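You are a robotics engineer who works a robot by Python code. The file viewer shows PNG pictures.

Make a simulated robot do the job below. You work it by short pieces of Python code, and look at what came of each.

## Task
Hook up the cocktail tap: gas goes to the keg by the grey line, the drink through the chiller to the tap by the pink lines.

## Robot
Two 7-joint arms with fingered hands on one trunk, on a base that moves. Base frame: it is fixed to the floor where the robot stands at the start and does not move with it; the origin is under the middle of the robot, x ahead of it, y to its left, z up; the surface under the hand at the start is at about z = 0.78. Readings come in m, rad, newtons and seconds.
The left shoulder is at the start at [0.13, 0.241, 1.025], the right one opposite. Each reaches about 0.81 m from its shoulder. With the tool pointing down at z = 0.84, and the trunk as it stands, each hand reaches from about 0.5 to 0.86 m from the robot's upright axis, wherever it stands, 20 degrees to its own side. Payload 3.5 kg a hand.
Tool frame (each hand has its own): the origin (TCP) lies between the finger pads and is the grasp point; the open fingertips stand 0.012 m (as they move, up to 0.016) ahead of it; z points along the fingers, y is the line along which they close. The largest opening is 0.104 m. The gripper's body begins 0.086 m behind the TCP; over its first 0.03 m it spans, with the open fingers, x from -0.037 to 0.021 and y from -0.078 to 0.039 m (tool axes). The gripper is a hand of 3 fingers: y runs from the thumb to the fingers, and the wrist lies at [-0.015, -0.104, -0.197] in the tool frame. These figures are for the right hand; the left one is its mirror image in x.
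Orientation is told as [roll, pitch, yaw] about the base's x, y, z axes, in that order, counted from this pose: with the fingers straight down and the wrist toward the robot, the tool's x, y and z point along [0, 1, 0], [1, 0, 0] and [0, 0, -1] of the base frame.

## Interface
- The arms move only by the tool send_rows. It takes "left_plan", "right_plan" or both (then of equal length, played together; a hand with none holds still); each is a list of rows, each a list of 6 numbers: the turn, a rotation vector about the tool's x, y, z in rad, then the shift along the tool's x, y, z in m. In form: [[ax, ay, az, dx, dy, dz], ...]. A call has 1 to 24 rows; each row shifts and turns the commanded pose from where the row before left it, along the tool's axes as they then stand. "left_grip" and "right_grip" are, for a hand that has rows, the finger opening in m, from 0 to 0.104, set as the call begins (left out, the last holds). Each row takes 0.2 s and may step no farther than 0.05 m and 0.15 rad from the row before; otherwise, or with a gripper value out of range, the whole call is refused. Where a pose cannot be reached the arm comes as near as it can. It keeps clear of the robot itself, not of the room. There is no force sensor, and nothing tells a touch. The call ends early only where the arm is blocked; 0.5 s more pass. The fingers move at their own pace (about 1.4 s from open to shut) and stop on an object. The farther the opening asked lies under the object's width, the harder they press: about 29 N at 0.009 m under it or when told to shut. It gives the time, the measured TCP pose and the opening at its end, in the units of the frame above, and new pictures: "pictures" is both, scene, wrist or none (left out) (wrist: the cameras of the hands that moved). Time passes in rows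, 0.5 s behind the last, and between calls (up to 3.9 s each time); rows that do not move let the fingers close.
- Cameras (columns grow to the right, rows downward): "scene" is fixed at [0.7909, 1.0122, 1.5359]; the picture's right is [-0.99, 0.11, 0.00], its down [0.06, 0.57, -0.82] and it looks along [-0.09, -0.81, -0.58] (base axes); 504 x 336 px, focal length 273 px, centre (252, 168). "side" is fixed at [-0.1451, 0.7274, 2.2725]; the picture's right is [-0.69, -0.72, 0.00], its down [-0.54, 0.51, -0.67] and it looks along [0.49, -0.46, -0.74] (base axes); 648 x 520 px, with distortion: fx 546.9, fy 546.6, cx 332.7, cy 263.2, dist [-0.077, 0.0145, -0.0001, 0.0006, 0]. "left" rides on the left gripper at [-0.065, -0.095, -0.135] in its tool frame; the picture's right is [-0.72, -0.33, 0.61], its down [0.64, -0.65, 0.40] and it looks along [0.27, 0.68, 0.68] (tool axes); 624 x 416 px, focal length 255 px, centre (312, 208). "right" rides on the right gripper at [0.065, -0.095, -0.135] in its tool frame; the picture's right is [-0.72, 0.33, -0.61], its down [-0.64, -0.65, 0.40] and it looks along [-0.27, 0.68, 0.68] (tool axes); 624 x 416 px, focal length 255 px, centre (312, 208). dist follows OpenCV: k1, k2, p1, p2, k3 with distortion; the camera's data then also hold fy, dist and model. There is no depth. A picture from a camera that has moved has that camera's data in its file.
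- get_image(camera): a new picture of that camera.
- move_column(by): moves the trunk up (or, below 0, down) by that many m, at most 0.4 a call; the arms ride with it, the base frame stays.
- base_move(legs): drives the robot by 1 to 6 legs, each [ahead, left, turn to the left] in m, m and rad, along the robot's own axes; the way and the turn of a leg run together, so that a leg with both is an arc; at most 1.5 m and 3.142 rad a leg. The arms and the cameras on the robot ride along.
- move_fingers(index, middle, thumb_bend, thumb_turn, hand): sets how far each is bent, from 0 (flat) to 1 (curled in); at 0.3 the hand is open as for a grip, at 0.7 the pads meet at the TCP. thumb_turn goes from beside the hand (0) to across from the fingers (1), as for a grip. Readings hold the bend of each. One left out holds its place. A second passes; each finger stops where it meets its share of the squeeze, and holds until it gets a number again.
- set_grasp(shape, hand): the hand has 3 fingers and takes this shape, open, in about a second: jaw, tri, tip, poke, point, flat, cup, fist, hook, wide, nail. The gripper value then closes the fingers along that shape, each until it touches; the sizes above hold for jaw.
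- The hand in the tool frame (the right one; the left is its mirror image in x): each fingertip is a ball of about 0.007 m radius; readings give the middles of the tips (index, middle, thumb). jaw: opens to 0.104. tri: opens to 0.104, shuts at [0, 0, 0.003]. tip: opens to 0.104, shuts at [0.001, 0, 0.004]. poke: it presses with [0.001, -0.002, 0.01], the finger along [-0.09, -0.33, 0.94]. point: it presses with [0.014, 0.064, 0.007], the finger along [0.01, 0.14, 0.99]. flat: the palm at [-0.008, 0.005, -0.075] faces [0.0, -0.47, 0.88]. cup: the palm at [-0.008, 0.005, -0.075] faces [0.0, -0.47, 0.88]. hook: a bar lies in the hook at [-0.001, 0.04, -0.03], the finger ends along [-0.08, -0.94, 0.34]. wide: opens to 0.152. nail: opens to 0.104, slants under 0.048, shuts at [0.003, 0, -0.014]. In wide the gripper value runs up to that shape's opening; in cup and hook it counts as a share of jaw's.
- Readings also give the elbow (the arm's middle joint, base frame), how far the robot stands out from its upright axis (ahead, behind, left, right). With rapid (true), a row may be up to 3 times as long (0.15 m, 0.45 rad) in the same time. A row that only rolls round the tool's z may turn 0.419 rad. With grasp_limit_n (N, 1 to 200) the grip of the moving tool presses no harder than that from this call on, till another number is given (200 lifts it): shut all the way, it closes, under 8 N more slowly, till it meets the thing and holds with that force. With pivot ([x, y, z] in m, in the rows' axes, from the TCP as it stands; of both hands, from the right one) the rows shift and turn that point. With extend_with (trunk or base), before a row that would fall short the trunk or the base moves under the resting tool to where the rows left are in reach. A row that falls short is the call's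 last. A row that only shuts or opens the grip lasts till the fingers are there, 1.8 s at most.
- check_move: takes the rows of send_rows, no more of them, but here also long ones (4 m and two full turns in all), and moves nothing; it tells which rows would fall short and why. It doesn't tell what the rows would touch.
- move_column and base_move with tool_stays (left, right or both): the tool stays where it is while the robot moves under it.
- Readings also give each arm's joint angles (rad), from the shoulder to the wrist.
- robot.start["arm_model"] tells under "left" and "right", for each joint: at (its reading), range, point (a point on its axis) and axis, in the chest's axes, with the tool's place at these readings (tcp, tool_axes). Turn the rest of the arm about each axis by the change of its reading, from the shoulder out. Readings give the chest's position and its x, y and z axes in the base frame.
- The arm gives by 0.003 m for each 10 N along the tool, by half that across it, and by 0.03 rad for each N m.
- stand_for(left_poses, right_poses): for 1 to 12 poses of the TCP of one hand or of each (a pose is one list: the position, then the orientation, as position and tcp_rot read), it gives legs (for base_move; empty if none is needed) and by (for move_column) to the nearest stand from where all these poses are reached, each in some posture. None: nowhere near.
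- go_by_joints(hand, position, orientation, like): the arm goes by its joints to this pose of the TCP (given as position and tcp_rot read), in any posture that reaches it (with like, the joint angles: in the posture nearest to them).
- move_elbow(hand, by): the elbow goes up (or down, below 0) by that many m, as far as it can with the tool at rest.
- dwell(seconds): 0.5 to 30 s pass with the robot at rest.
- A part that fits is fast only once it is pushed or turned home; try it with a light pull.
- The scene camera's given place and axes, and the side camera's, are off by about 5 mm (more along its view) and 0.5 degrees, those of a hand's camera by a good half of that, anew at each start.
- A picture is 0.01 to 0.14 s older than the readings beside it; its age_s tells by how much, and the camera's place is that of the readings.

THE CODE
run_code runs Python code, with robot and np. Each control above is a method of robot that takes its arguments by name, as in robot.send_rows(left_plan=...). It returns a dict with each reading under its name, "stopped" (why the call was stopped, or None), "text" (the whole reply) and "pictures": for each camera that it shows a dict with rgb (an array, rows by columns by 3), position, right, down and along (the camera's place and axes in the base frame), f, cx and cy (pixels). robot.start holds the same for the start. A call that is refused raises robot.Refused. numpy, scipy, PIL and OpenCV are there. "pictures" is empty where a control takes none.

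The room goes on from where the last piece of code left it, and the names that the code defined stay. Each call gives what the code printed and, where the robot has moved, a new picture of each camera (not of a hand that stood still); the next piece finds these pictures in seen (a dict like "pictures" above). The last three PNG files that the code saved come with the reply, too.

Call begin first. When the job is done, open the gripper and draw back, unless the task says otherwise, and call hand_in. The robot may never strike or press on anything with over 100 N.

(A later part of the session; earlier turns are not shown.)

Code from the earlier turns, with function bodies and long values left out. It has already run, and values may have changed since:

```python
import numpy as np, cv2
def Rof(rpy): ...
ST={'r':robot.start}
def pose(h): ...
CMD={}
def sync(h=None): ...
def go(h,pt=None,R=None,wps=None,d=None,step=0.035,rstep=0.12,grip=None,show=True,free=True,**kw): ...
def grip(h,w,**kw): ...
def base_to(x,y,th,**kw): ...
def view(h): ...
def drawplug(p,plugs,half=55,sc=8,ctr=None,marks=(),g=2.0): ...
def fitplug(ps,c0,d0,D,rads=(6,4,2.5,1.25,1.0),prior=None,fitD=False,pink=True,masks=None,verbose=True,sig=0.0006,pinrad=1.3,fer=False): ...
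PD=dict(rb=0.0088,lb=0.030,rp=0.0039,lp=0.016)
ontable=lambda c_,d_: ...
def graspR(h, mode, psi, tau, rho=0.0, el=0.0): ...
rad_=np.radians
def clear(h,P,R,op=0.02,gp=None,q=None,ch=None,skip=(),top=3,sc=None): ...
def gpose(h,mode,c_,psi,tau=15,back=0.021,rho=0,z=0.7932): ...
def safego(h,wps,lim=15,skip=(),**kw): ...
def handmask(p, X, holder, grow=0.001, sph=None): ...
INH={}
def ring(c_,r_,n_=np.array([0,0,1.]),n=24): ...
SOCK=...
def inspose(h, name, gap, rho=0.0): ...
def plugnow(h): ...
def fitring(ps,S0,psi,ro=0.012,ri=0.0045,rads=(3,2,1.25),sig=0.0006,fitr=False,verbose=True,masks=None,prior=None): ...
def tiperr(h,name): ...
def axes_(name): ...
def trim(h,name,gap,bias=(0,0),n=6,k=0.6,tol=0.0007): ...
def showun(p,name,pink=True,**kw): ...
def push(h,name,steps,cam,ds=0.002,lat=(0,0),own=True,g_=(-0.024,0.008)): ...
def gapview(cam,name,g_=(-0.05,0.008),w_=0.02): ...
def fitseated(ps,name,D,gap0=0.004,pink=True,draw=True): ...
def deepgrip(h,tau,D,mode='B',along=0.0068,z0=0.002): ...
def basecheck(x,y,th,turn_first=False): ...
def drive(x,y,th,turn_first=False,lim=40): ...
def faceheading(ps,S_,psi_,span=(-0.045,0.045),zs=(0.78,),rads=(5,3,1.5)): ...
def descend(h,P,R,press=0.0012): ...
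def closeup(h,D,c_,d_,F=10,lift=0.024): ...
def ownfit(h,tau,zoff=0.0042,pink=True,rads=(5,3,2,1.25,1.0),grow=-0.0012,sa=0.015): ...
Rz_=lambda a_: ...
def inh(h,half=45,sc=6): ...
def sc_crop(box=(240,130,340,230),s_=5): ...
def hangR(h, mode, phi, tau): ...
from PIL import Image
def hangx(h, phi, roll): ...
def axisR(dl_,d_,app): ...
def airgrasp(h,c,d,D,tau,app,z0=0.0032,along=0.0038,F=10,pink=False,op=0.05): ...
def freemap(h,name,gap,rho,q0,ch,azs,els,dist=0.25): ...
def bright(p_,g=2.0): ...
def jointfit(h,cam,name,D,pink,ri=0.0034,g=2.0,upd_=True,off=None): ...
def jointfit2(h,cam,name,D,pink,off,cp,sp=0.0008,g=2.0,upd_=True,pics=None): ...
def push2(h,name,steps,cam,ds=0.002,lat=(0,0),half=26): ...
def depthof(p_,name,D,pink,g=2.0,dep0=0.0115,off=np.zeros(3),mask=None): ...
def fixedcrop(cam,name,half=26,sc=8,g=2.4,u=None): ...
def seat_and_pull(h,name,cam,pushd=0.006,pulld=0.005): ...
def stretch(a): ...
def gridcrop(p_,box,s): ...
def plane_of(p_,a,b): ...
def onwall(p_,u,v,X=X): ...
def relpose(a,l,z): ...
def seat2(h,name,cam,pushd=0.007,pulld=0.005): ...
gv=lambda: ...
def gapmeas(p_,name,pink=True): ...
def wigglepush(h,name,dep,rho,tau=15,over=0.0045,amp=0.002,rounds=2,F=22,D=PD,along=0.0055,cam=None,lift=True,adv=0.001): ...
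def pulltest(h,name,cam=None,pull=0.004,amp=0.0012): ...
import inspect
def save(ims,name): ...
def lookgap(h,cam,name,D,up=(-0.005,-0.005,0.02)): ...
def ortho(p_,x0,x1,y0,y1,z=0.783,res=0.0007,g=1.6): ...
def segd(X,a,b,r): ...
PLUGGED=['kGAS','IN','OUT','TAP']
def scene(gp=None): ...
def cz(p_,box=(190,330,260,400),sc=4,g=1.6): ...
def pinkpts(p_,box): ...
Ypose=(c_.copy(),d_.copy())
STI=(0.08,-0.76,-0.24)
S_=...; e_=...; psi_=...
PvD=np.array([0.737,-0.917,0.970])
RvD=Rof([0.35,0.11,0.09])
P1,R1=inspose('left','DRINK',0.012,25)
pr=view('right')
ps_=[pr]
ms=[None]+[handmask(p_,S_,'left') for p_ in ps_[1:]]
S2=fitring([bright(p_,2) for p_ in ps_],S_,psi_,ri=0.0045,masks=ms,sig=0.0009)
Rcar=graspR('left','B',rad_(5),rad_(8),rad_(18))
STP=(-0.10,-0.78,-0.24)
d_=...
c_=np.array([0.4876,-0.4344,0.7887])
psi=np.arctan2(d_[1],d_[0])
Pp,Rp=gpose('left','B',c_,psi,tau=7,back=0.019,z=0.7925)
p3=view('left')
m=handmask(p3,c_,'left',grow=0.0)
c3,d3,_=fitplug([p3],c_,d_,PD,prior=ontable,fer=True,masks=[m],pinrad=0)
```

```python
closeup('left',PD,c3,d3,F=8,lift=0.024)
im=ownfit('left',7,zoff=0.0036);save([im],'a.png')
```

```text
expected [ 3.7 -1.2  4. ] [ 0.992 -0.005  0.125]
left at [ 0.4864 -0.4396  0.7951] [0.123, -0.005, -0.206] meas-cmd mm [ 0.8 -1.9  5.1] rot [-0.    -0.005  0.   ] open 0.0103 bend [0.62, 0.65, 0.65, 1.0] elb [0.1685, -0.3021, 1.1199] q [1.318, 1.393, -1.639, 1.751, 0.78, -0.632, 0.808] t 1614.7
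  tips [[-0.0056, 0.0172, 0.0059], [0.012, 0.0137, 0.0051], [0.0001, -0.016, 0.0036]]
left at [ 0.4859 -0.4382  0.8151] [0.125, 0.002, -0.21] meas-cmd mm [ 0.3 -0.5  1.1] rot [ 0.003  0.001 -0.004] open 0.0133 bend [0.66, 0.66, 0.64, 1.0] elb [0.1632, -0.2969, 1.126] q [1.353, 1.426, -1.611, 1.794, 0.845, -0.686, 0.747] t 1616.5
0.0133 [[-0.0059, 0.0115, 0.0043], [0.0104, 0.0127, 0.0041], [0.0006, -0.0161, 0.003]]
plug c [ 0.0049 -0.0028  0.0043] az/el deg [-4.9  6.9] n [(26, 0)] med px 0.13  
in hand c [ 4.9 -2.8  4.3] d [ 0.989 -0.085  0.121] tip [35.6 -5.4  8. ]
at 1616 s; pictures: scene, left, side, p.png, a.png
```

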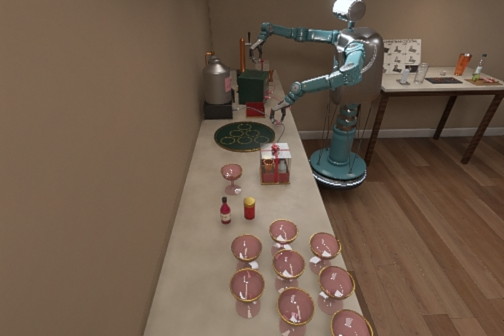

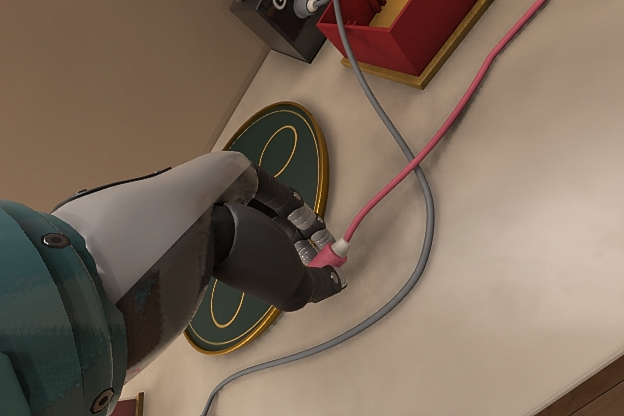

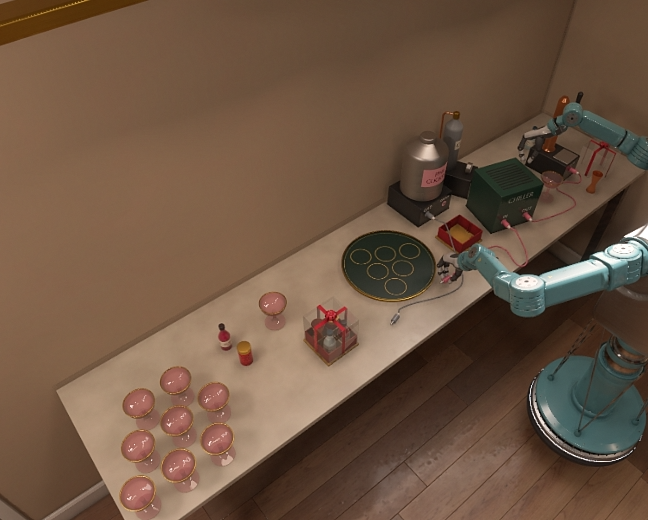

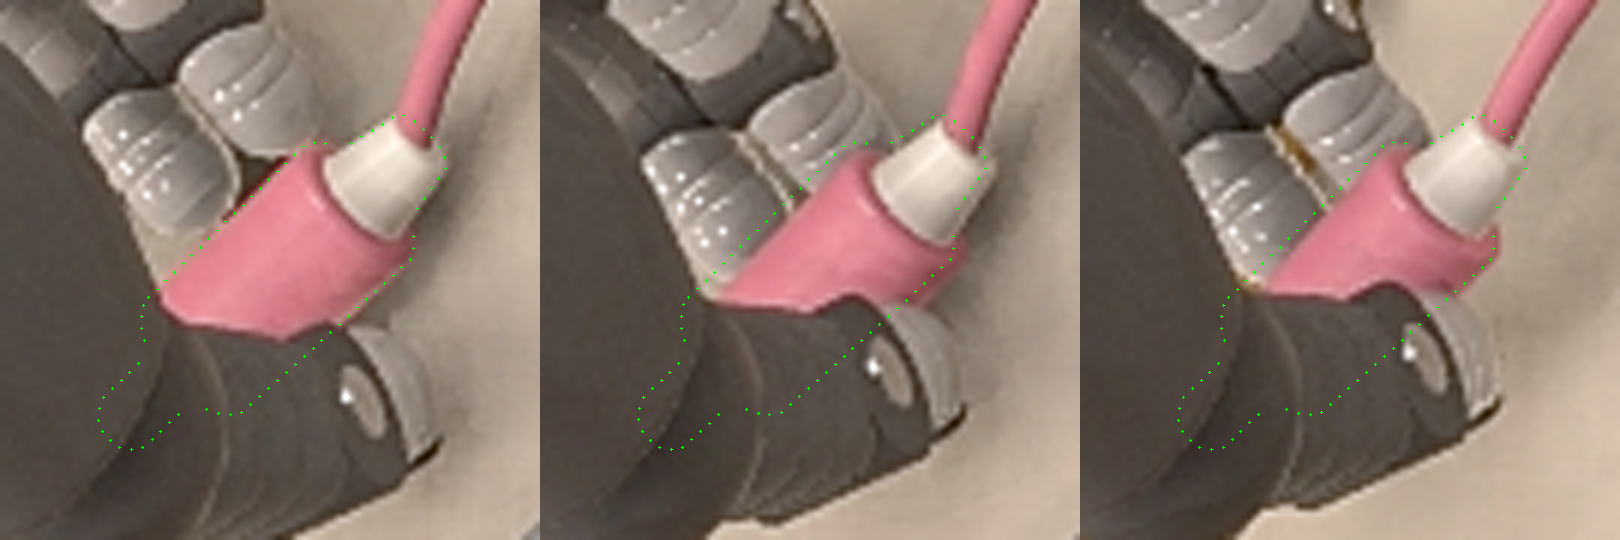

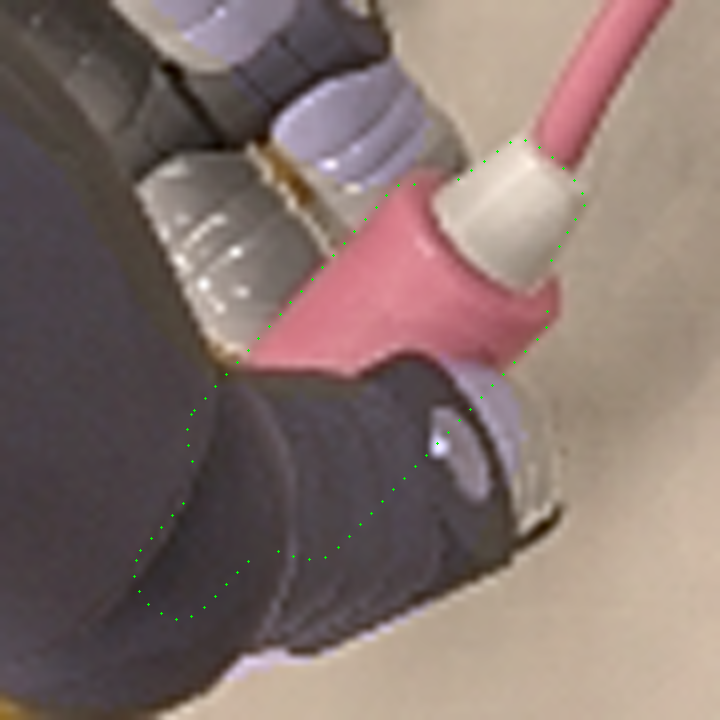

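```python
go('left',wps=[(np.array([0.475,-0.50,0.87]),graspR('left','B',rad_(55),rad_(7),rad_(5))),(np.array([0.46,-0.63,0.905]),Rcar)],step=0.03,rstep=0.14,show=False)
base_to(*STI);sync()
go('right',PvD,RvD,show=False)
im0=ownfit('left',7,zoff=0.0036,sa=0.04)
if ST['r']['left_opening']>0.008 and abs(INH['left'][1][1])<0.25:
    P1,R1=inspose('left','DRINK',0.014,25)
    if safego('left',[(P1+[-0.006,0.012,0.05],R1),(P1,R1)],lim=10,step=0.02):
        ims=jointfit('left','right','DRINK',PD,True,ri=0.0045)
        save([im0]+ims,'a.png');print(tiperr('left','DRINK'))
else: save([im0],'a.png')
```

```text
t 1620.7 stopped None base [0.0838, -0.761, -0.234] trunk [-0.253, 0.501]
  left [0.6491, -0.6082, 0.9054] [0.141, -0.317, -1.477] open 0.0133 elb [0.39, -0.3001, 1.1133] q [1.358, 1.258, -1.407, 1.696, 2.295, -0.737, -1.299]
  right [0.7395, -0.9101, 1.0444] [0.349, 0.112, 0.096] open 0.0105 elb [0.4007, -1.0806, 1.173] q [1.766, 0.073, -1.234, 0.726, 1.447, -1.204, 0.424]
plug c [ 0.0032 -0.003   0.0041] az/el deg [-6.1  7.3] n [(32, 0)] med px 0.13  
in hand c [ 3.2 -3.   4.1] d [ 0.986 -0.105  0.127] tip [33.8 -6.3  8. ]
 seg 0 ikerr 0.0001 margin 0.48 q [ 1.3   0.86 -1.31  1.32  2.39 -0.94 -1.57] [(41.4, 'redbox', 'thumb'), (42.7, 'kegstand', 'middle'), (51.6, 'plugkGAS', 'thumb')] other 173
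 seg 1 ikerr 0.0000 margin 0.48 q [ 1.21  0.76 -1.29  1.17  2.38 -0.94 -1.68] [(24.3, 'redbox', 'index'), (33.2, 'kegstand', 'middle')] other 173
left at [ 0.6865 -0.7229  0.8353] [0.178, -0.418, -1.762] meas-cmd mm [ 1.7 -0.   1. ] rot [ 0.002 -0.003  0.   ] open 0.013 bend [0.66, 0.67, 0.64, 1.0] elb [0.4649, -0.4091, 1.0466] q [1.225, 0.759, -1.314, 1.164, 2.405, -0.937, -1.696] t 1624.8
ring seen off by mm [ 0.6 -0.8 -0.4]
plug c [ 0.6902 -0.7228  0.8305] az/el deg [-9.1 -2.8] n [(34, 0), (5, 20)] med px 0.18  [[0.4, -0.0, -0.2], [-0.4, 0.0, 0.2]]
in hand c [ 3.3 -2.5  4.6] d [ 0.977 -0.049  0.207] tip [33.6 -4.  11. ]
tip by other cam mm [-13.1  -3.   -0.7]
(array([-0.0123, -0.0032, -0.0007]), array([-4.7864, -2.777 ]))
at 1625 s; pictures: scene, right, left, side
```

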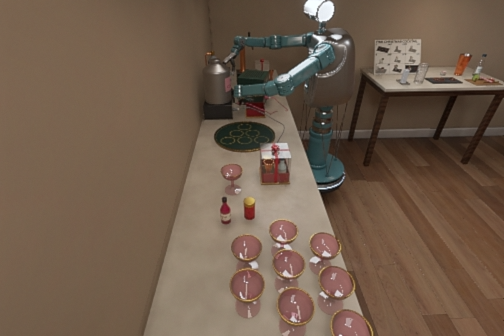

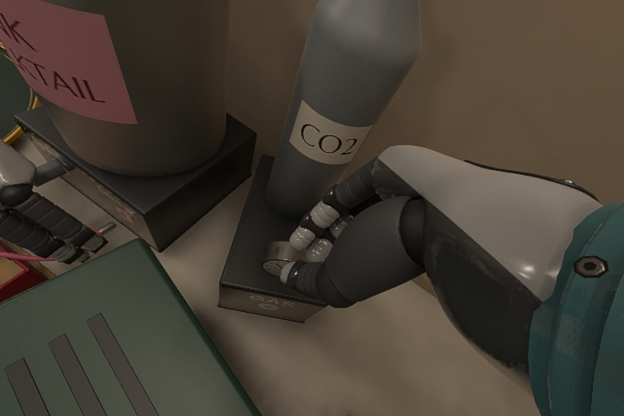

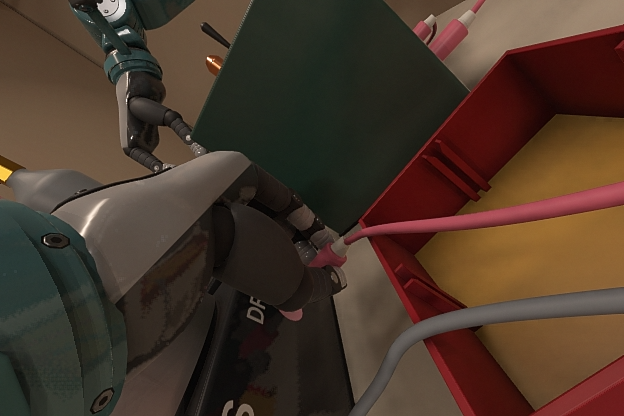

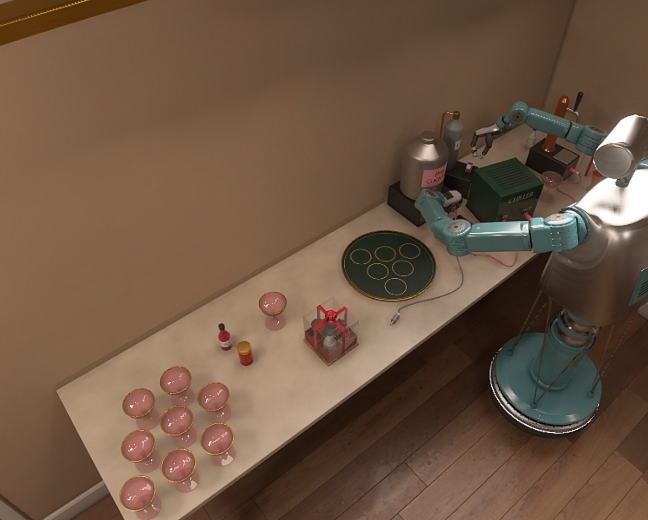

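```python
save([im0]+ims,'b.png')
```

```text
at 1625 s; pictures: none, as the robot has not moved
```

```python
def save(ims,name):
    if isinstance(ims,list):
        H=max(i.shape[0] for i in ims);ims=np.hstack([np.pad(i,((0,H-i.shape[0]),(0,0),(0,0))) for i in ims])
    if ims.shape[1]>1920: ims=cv2.resize(ims,None,fx=1920/ims.shape[1],fy=1920/ims.shape[1],interpolation=cv2.INTER_AREA)
    Image.fromarray(ims).save(name)
save(ims,'a.png')
```

```text
at 1625 s; pictures: a.png
```

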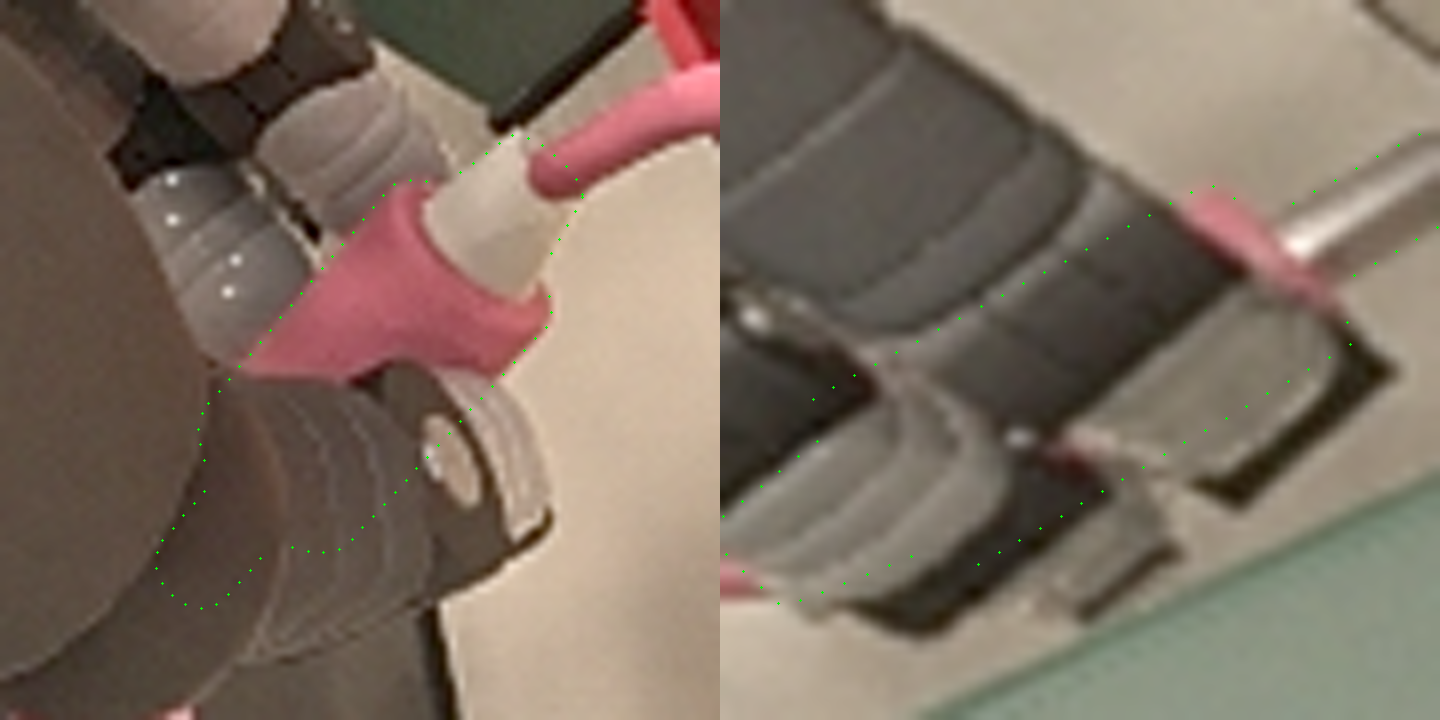

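```python
off=jointfit.off.copy();cp=INH['left'][0].copy()
P1,R1=inspose('left','DRINK',0.005,25);print(clear('left',P1,R1,0.013,top=3))
go('left',P1,R1,step=0.006,rstep=0.05,show=False);trim('left','DRINK',0.004,n=3)
ims=jointfit2('left','right','DRINK',PD,True,off,cp)
pl_=dict(jointfit2.pics[1]);pl_['position']=pl_['position']-off
print(tiperr('left','DRINK'))
save([ims[0],drawplug(pl_,[(*plugnow('left'),PD)],half=24,sc=15,ctr=S_-0.012*e_,marks=[ring(S_,0.012,e_)],g=2.4)],'a.png');save(showun(pl_,'DRINK'),'b.png')
```

```text
[(23.6, 'kegstand', 'middle'), (29.4, 'redbox', 'thumb'), (34.5, 'plugkGAS', 'thumb')]
  err mm [-1.1  1.4 -0.5] ang [-0.1  0.1]
  err mm [-1.7  0.8  0.7] ang [-0.1  0.1]
  err mm [ 1.  -1.8  0.5] ang [-0.1  0.1]
plug c [ 0.6993 -0.7239  0.8304] az/el deg [-6.5  0.4] n [(33, 0), (4, 19)] med px 0.13  [[-0.1, -0.1, 0.0], [0.1, 0.2, 0.0]]
in hand c [ 3.5 -2.7  4.4] d [ 0.976 -0.013  0.217] tip [33.7 -3.1 11.1] | tip mm [array([-3.5, -2.1,  0.8]), array([-3.3, -1.8,  0.8])]
(array([-0.0029, -0.0027,  0.0008]), array([-2.1985,  0.4241]))
right in picture = 0.84 left + 0.54 up
at 1627 s; pictures: scene, left, side, a.png, b.png
```

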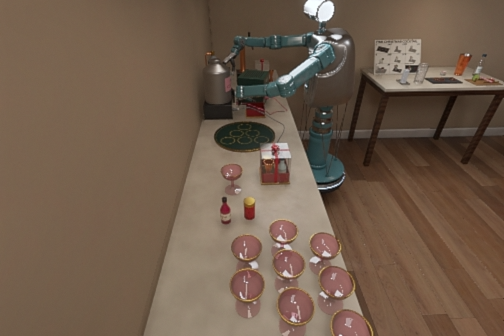

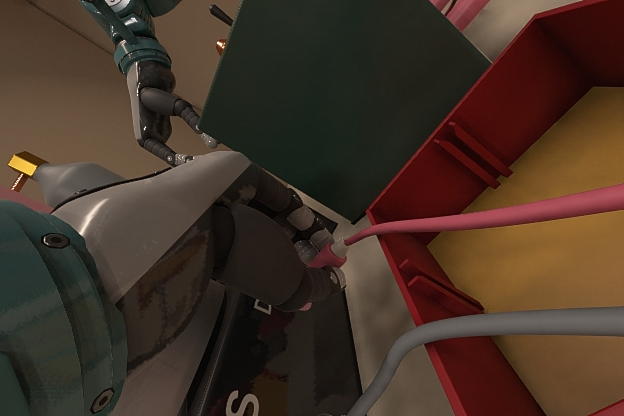

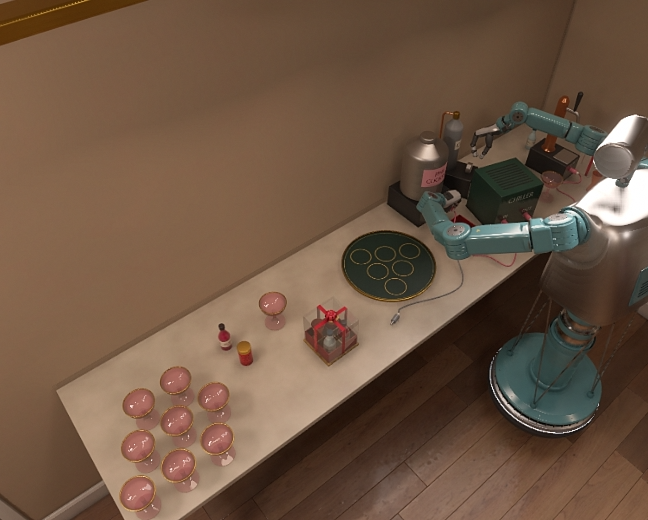

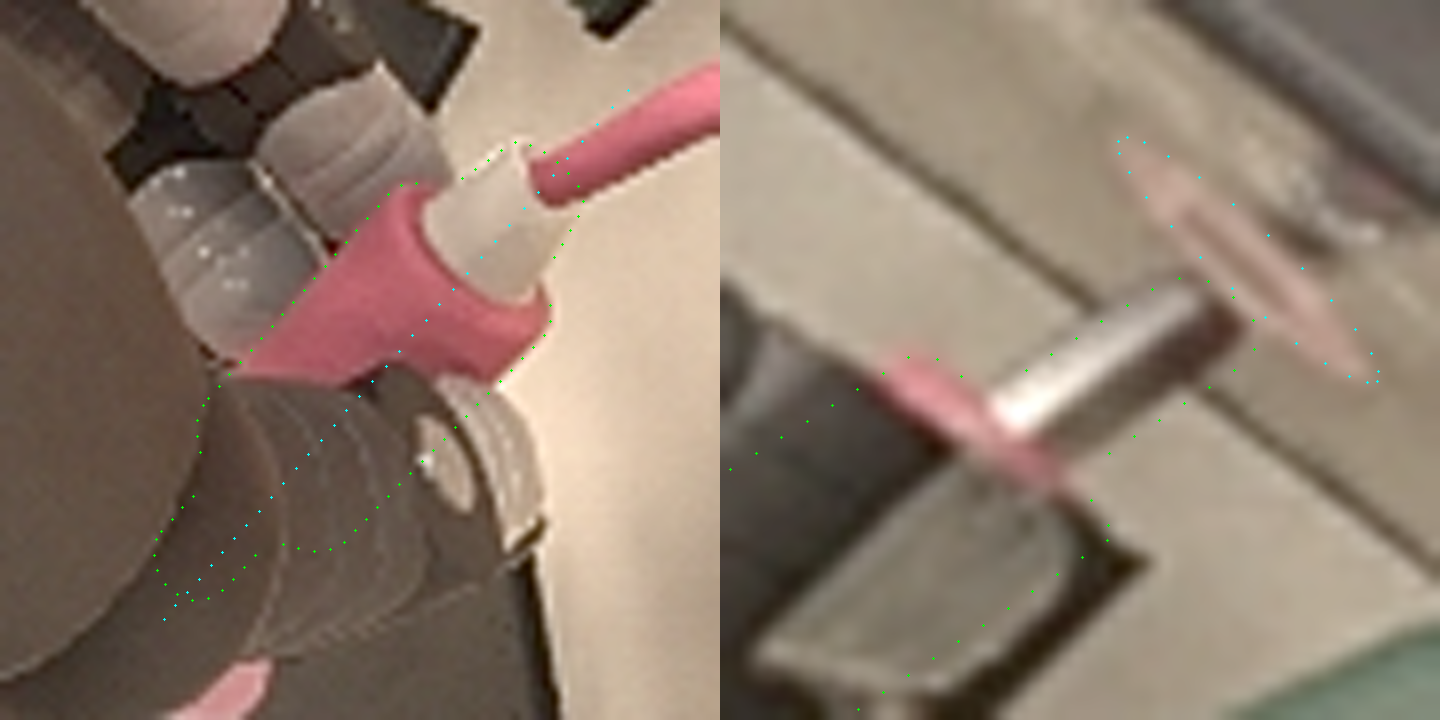

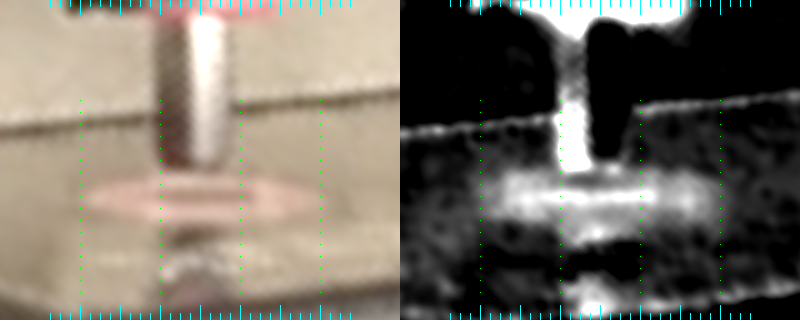

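```python
A_=axes_('DRINK')
go('left',d=np.array([0.0005,0.0017,-0.0006])@A_,show=False,free=False)
push('left','DRINK',4,cam='right',own=True) if 'own' in inspect.signature(push).parameters else None
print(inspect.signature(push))
```

```text
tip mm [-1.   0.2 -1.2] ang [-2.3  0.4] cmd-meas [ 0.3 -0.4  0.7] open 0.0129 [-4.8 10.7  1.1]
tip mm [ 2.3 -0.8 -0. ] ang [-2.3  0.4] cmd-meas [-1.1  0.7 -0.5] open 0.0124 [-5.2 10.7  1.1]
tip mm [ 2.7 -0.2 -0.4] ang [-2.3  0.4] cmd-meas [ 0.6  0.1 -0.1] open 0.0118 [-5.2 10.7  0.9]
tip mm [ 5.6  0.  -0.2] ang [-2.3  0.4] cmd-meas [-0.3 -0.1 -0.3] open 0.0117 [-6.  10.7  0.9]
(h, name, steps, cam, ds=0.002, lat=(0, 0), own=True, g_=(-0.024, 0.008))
at 1630 s; pictures: scene, left, side, p.png
```

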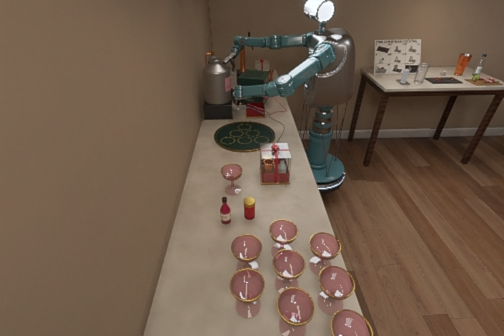

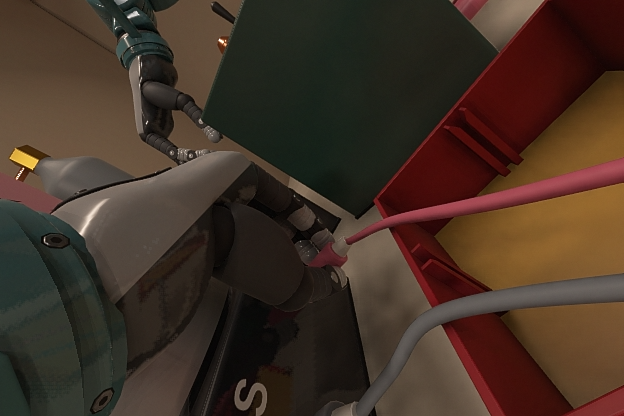

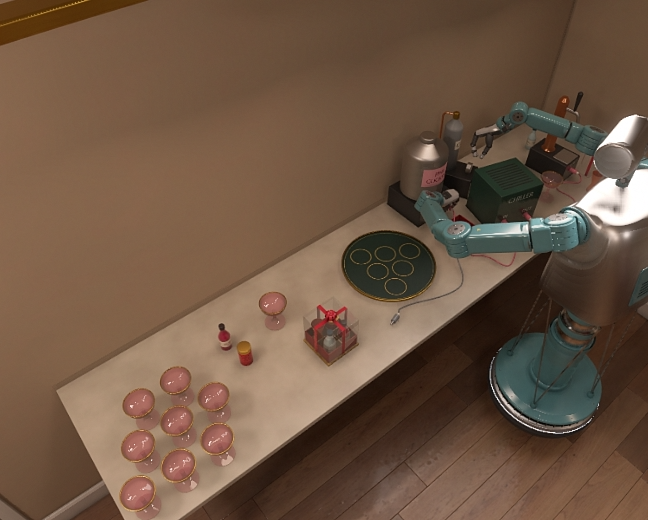

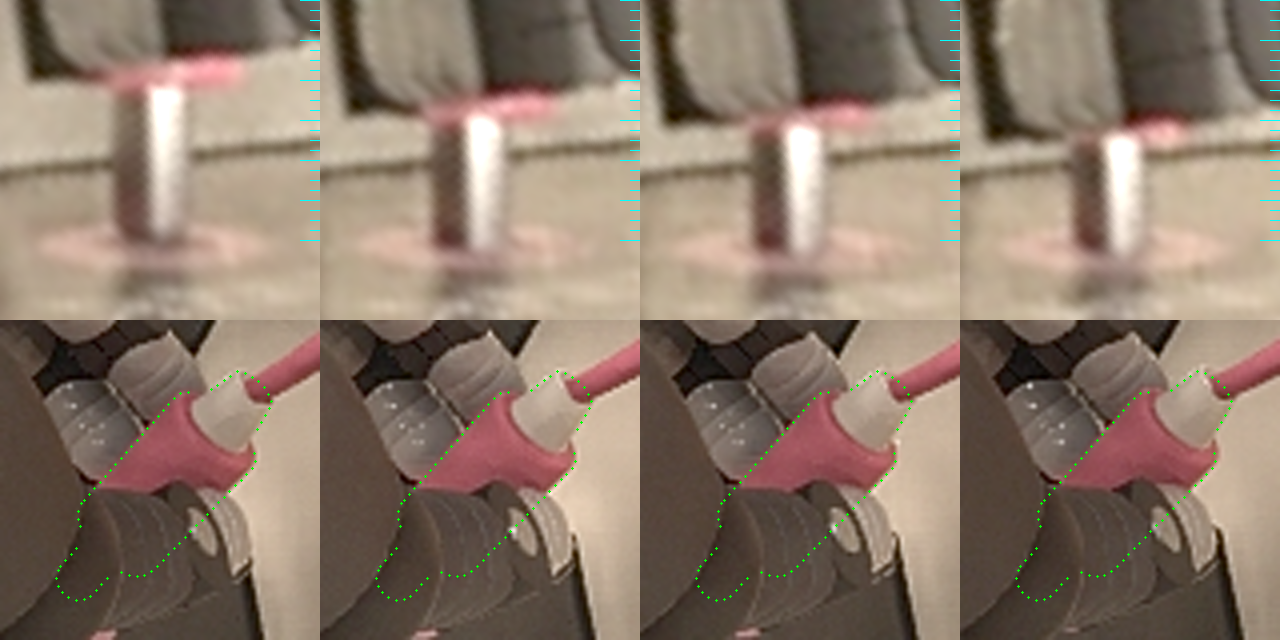

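```python
grip('left',0.0,grasp_limit_n=18)
push('left','DRINK',4,cam='right',own=True)
```

```text
left at [ 0.7045 -0.7227  0.8337] [0.233, -0.427, -1.704] meas-cmd mm [0.8 0.3 0.3] rot [-0.002 -0.001 -0.003] open 0.0125 bend [0.66, 0.67, 0.64, 1.0] elb [0.4614, -0.4114, 1.0406] q [1.199, 0.763, -1.281, 1.173, 2.391, -0.848, -1.702] t 1630.1
  tips [[-0.006, 0.0119, 0.004], [0.0112, 0.0111, 0.0035], [-0.0006, -0.0148, 0.0028]]
tip mm [ 5.4 -1.1  0.7] ang [-2.4  0.3] cmd-meas [ 1.9  0.9 -1.3] open 0.0116 [-5.9 11.2 -0.6]
tip mm [ 7.4 -1.6  1.5] ang [-2.4  0.3] cmd-meas [ 1.8  1.4 -2.1] open 0.0116 [-5.9 11.2 -0.6]
tip mm [9.8 0.5 0.7] ang [-2.4  0.3] cmd-meas [ 1.5 -0.7 -1.3] open 0.0116 [-5.9 11.2 -0.6]
tip mm [11.2 -2.4  0.2] ang [-2.5  0.2] cmd-meas [ 2.1  2.1 -0.9] open 0.0119 [-6.2 11.2 -0.8]
at 1632 s; pictures: scene, left, side, p.png
```

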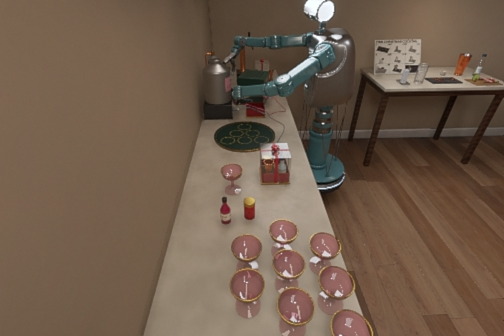

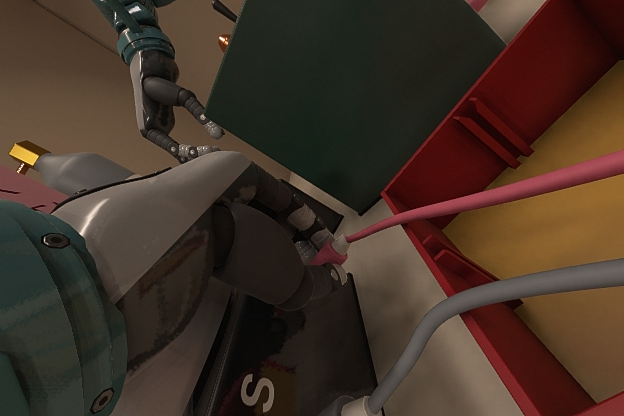

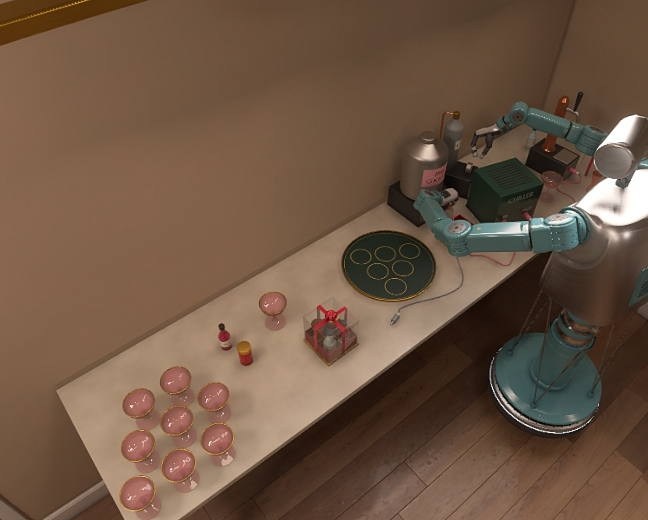

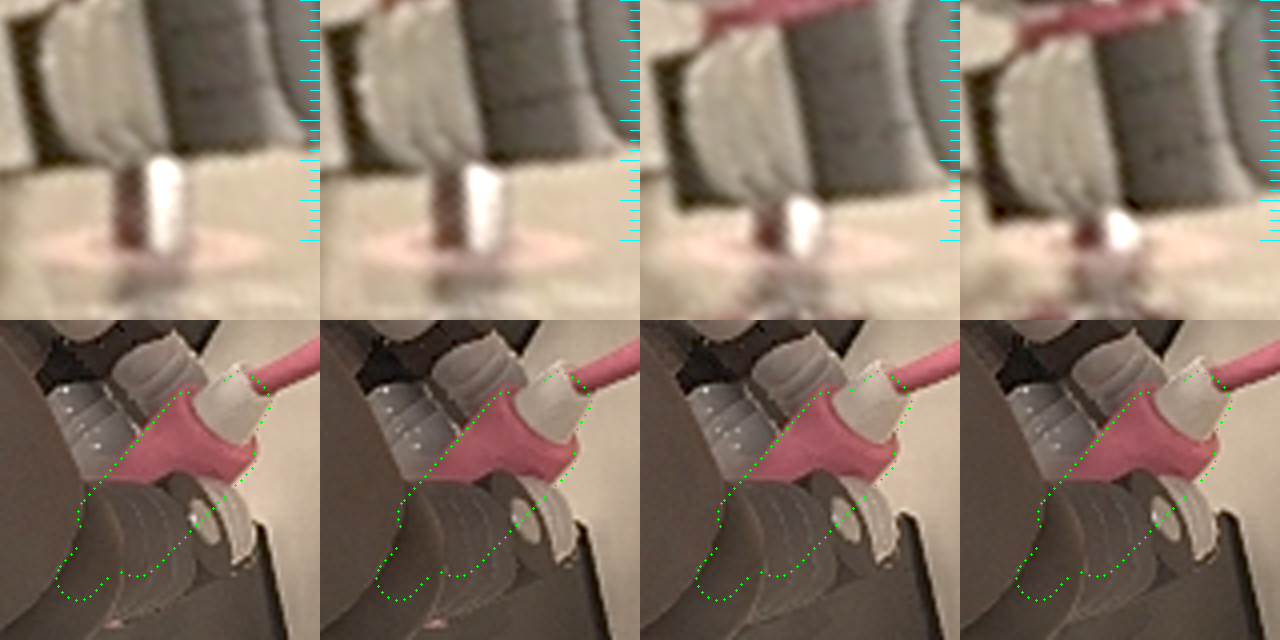

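```python
ex=(CMD['left'][0]-pose('left')[0])@e_;go('left',d=-max(ex,0)*e_,step=0.003,show=False,free=False)
grip('left',0.028);sync()
wigglepush('left','DRINK',0.0105,25,tau=16,over=0.0055,amp=0.002,rounds=5,F=23,D=PD,along=0.005,cam='right',lift=True,adv=0.0009)
```

```text
left at [ 0.7103 -0.723   0.8358] [0.235, -0.427, -1.704] meas-cmd mm [0.7 0.5 2.4] rot [-0.002 -0.003 -0.002] open 0.0269 bend [0.59, 0.6, 0.59, 1.0] elb [0.4673, -0.4139, 1.0441] q [1.23, 0.754, -1.318, 1.143, 2.428, -0.85, -1.721] t 1633.6
  tips [[-0.007, 0.0207, 0.0043], [0.0116, 0.0207, 0.0043], [-0.0002, -0.0223, 0.0031]]
  err mm [-0.3 -0.8 -2.4] ang [ 0.1 -0.2]
  err mm [ 0.7 -0.2  1.7] ang [ 0.1 -0.1]
left at [ 0.7085 -0.7228  0.8337] [0.274, -0.434, -1.643] meas-cmd mm [ 0.7 -0.4  0.9] rot [0.003 0.004 0.   ] open 0.0144 bend [0.66, 0.65, 0.64, 1.0] elb [0.4556, -0.3976, 1.0408] q [1.187, 0.806, -1.307, 1.257, 2.41, -0.71, -1.698] t 1635.8
  tips [[-0.0055, 0.0129, 0.0039], [0.0113, 0.0124, 0.0025], [-0.0001, -0.0136, 0.0022]]
cmd-meas [3.2 2.1 1.7] hand [12.9 -2.2 -1.2] [-4.2 11.6 -1.2]
cmd-meas [4.7 2.8 2.2] hand [12.3 -3.  -1.7] [-4.3 11.6  0.5]
cmd-meas [5.2 2.4 1.9] hand [12.7 -2.4 -1.5] [-4.3 11.4  0.3]
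cmd-meas [4.5 1.3 0.9] hand [14.3 -1.4 -0.5] [-4.3 11.4  0.3]
cmd-meas [4.5 0.8 1.7] hand [15.2 -0.9 -1.3] [-4.6 11.4  1.2]
left at [ 0.7133 -0.7245  0.8315] [0.274, -0.435, -1.644] meas-cmd mm [ 0.9 -1.7 -1.3] rot [ 0.002  0.004 -0.001] open 0.0286 bend [0.59, 0.6, 0.59, 1.0] elb [0.4585, -0.4027, 1.0367] q [1.182, 0.789, -1.285, 1.23, 2.395, -0.728, -1.695] t 1648.9
  tips [[-0.006, 0.0212, 0.0052], [0.0107, 0.0213, 0.0035], [0.0001, -0.0221, 0.0035]]
at 1650 s; pictures: scene, left, side, a.png
```

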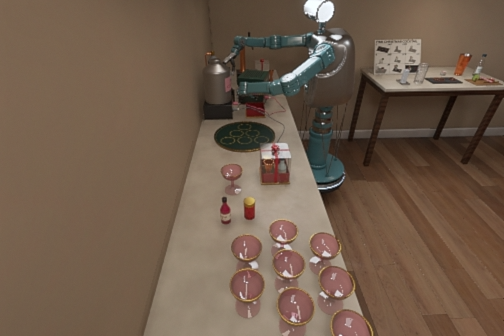

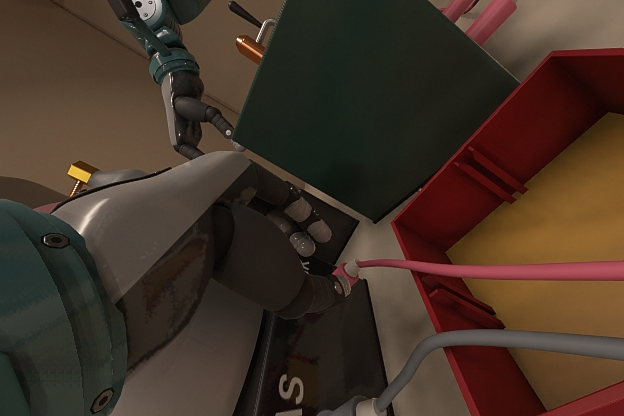

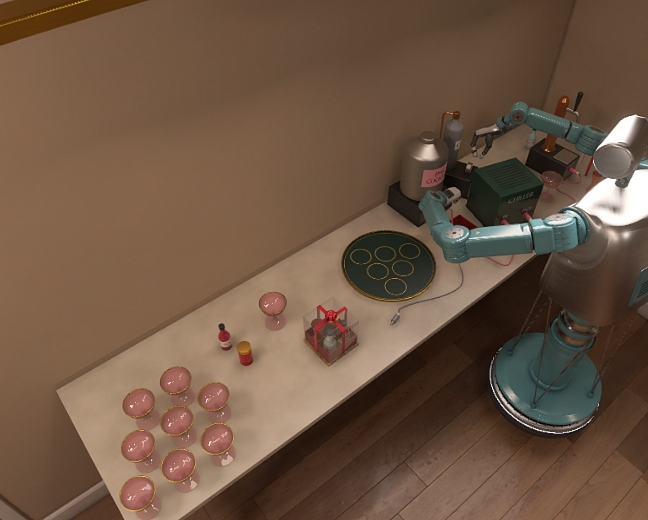

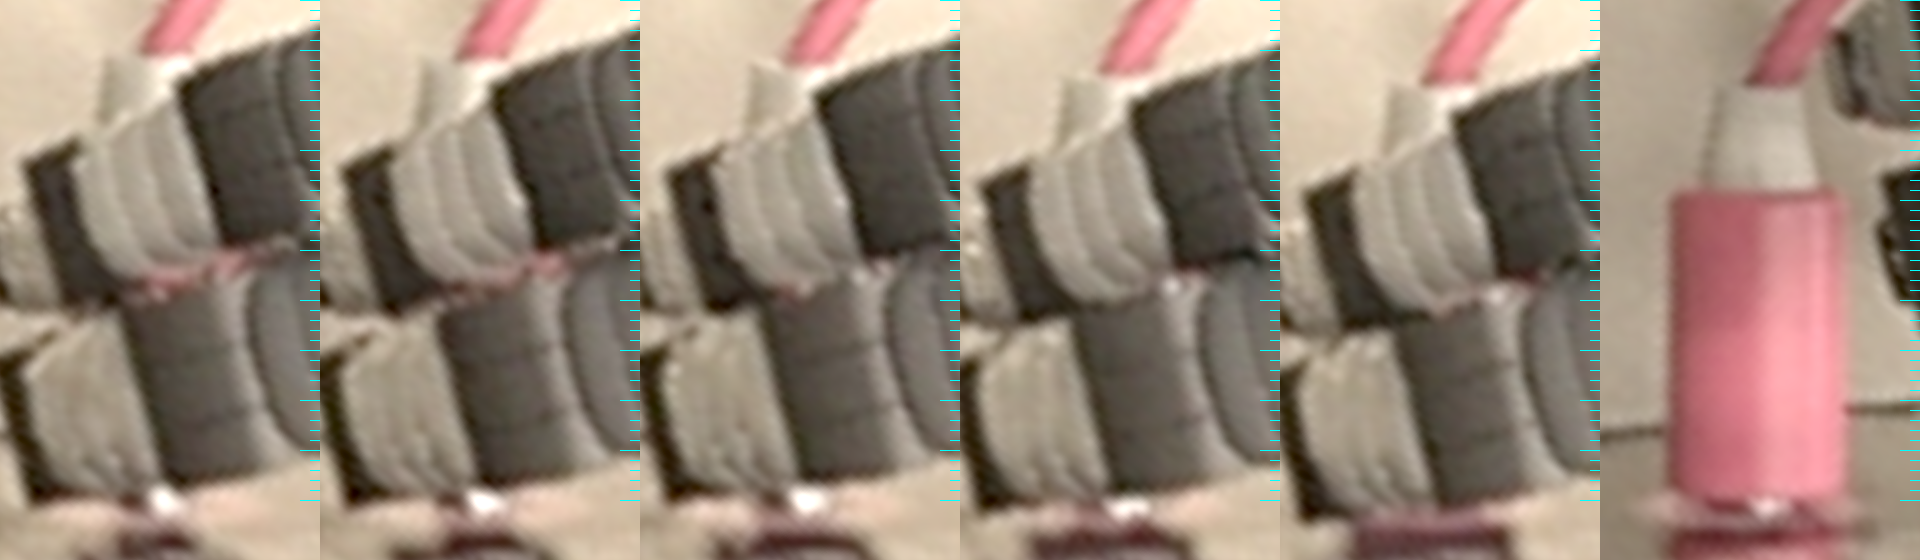

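```python
wigglepush('left','DRINK',0.0143,25,tau=17,over=0.0058,amp=0.002,rounds=5,F=23,D=PD,along=0.0053,cam='right',lift=False,adv=0.0007)
pulltest('left','DRINK',pull=0.0075)
im=gapview('right','DRINK',g_=(-0.05,0.008),w_=0.016);save([im],'b.png')
```

```text
err mm [ 0.6 -0.1  0.6] ang [-0.2 -0.3]
  err mm [ 0.7 -0.8 -1.6] ang [-0.1 -0.2]
left at [ 0.7115 -0.7209  0.8303] [0.293, -0.437, -1.642] meas-cmd mm [ 0.5  1.9 -1.6] rot [0.    0.002 0.003] open 0.0133 bend [0.66, 0.65, 0.64, 1.0] elb [0.4556, -0.3983, 1.037] q [1.171, 0.803, -1.285, 1.257, 2.396, -0.698, -1.705] t 1653.6
  tips [[-0.0071, 0.012, 0.0039], [0.0097, 0.0141, 0.0026], [-0.0003, -0.0137, 0.0019]]
cmd-meas [3.4 1.  2.3] hand [16.5 -1.  -2.7] [-7.9  9.7 -0.6]
cmd-meas [4.  1.5 2.4] hand [16.6 -1.6 -2.8] [-4.6  9.7 -0.6]
cmd-meas [4.  2.5 1.3] hand [17.4 -2.6 -1.7] [-4.8 10.4 -1.5]
cmd-meas [4.5 2.1 1.2] hand [17.5 -2.2 -1.6] [-4.8 10.4 -0.1]
cmd-meas [5.  1.  2.6] hand [17.7 -1.1 -3. ] [-4.8 10.4 -0.1]
pull: cmd-meas [-4.1  0.4  1.5] hand [14.4 -0.1 -1.6]
left at [ 0.7096 -0.7233  0.8295] [0.293, -0.435, -1.645] meas-cmd mm [-1.6 -0.4 -2.4] rot [0.002 0.002 0.   ] open 0.0282 bend [0.59, 0.59, 0.59, 1.0] elb [0.4546, -0.3974, 1.0383] q [1.173, 0.806, -1.299, 1.262, 2.409, -0.691, -1.714] t 1669.6
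  tips [[-0.006, 0.0203, 0.0042], [0.0112, 0.0212, 0.0041], [0.0001, -0.0218, 0.0032]]
at 1671 s; pictures: scene, side, a.png, b.png
```

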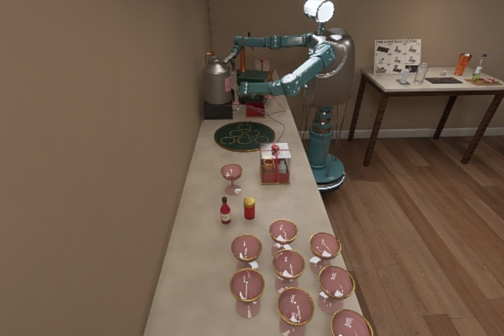

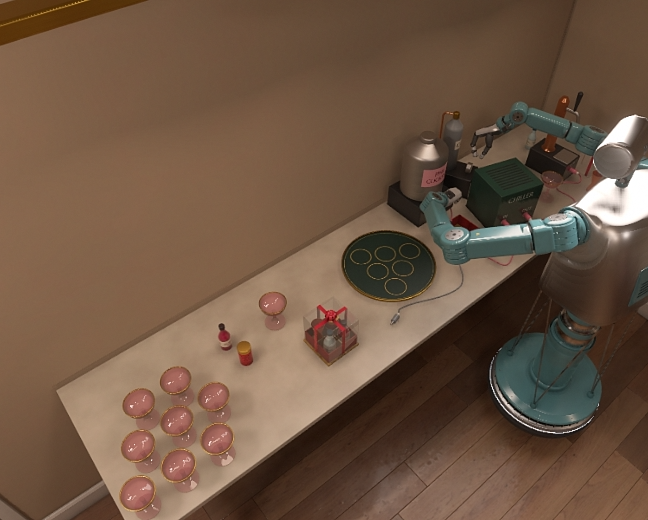

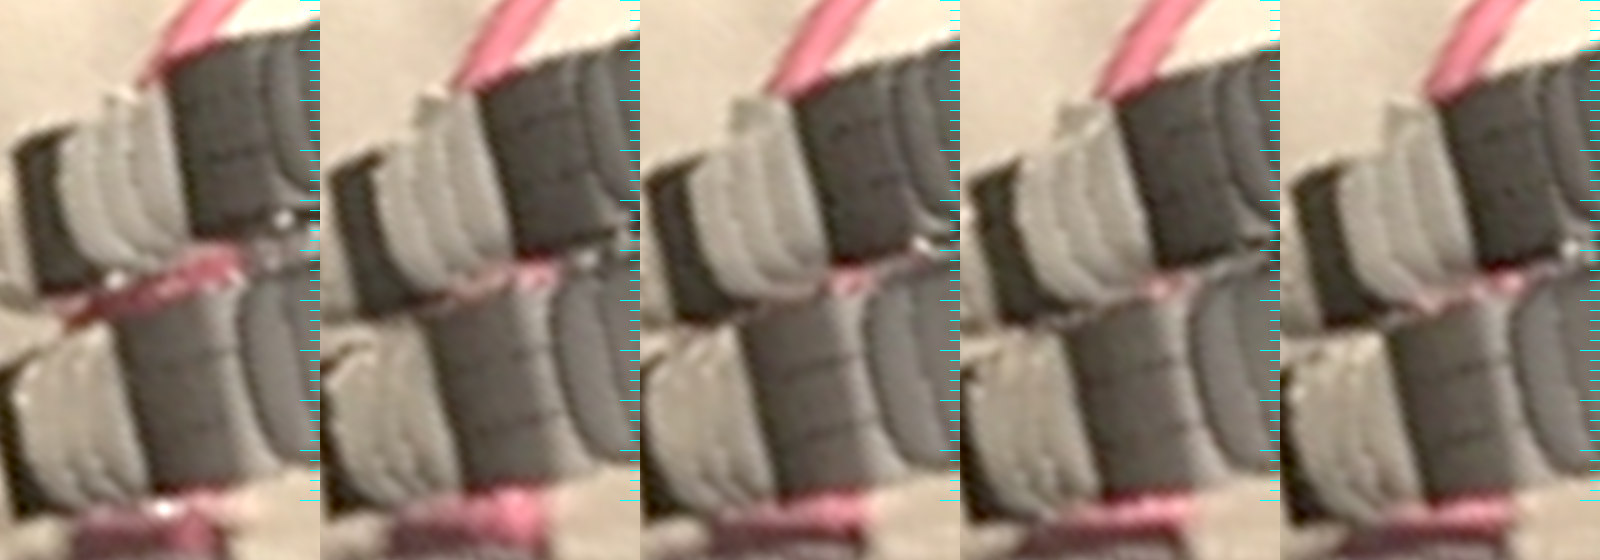

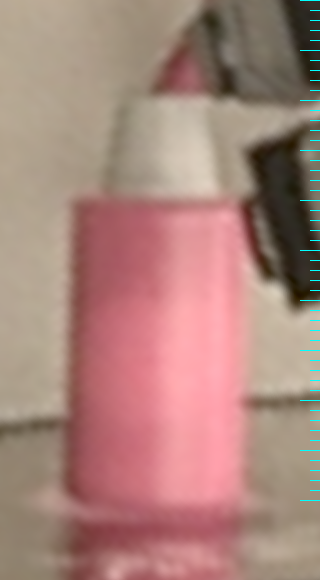

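```python
PLUGGED.append('DRINK');sync()
p,R=CMD['left']
safego('left',[(p+[-0.01,0.015,0.05],R),(np.array([0.60,-0.58,1.03]),Rof([0.1,-0.1,-1.0]))],lim=10)
safego('right',[(PvD+[-0.005,0,0.07],RvD),(np.array([0.58,-0.85,1.10]),Rof([0.0,0.1,0.5]))],lim=25)
pl=view('left');pr=view('right')
Image.fromarray(np.vstack([ortho(pr,0.30,0.80,-1.0,-0.10,res=0.0008),ortho(pl,0.30,0.80,-1.0,-0.10,res=0.0008)])).save('a.png')
```

```text
seg 0 ikerr 0.0000 margin 0.50 q [ 1.28  1.03 -1.3   1.57  2.33 -0.68 -1.48] [(30.8, 'kegstand', 'middle'), (33.5, 'plugDRINK', 'thumb'), (47.4, 'keg', 'middle')] other 178
 seg 1 ikerr 0.0002 margin 0.35 q [ 1.74  1.45 -1.35  2.16  1.64 -1.01 -0.07] [(54.3, 'keg', 'middle'), (67.4, 'kegstand', 'thumb'), (80.0, 'redbox', 'thumb')] other 196
left at [ 0.5961 -0.5775  1.0287] [0.108, -0.104, -0.997] meas-cmd mm [-3.9  2.5 -1.3] rot [ 0.001 -0.009  0.004] open 0.0284 bend [0.59, 0.59, 0.59, 1.0] elb [0.3424, -0.2699, 1.1628] q [1.838, 1.475, -1.449, 2.182, 1.639, -0.991, -0.061] t 1672.9
 seg 0 ikerr 0.0000 margin 0.53 q [ 1.74  0.13 -1.22  0.83  1.42 -1.21  0.48] [(40.2, 'bottle', 'index'), (50.0, 'chiller', 'thumb')] other 288
 seg 1 ikerr 0.0001 margin 0.55 q [ 1.9   0.26 -1.27  1.59  1.42 -1.46  0.61] [(54.8, 'bottle', 'index'), (77.6, 'chiller', 'thumb'), (160.6, 'tower', 'elbow')] other 200
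right at [ 0.5779 -0.8494  1.1021] [-0.007, 0.096, 0.497] meas-cmd mm [-2.1  0.6  2.1] rot [-0.004 -0.007 -0.002] open 0.0105 bend [0.66, 0.66, 0.66, 1.0] elb [0.38, -1.1309, 1.214] q [1.915, 0.26, -1.271, 1.6, 1.421, -1.466, 0.627] t 1675.2
Traceback (most recent call last):
  File "code344", line 6, in <module>
    Image.fromarray(np.vstack([ortho(pr,0.30,0.80,-1.0,-0.10,res=0.0008),ortho(pl,0.30,0.80,-1.0,-0.10,res=0.0008)])).save('a.png')
                               ~~~~~^^^^^^^^^^^^^^^^^^^^^^^^^^^^^^^^^^^^
  File "code308", line 6, in ortho
    r_=int((x1-x)/res);im[r_,::4]=(0,255,255);cv2.putText(im,'%.2f'%x,(2,r_-2),0,0.4,(0,255,255),1)
                       ~~^^^^^^^^
IndexError: index 625 is out of bounds for axis 0 with size 625
at 1675 s; pictures: scene, right, left, side
```

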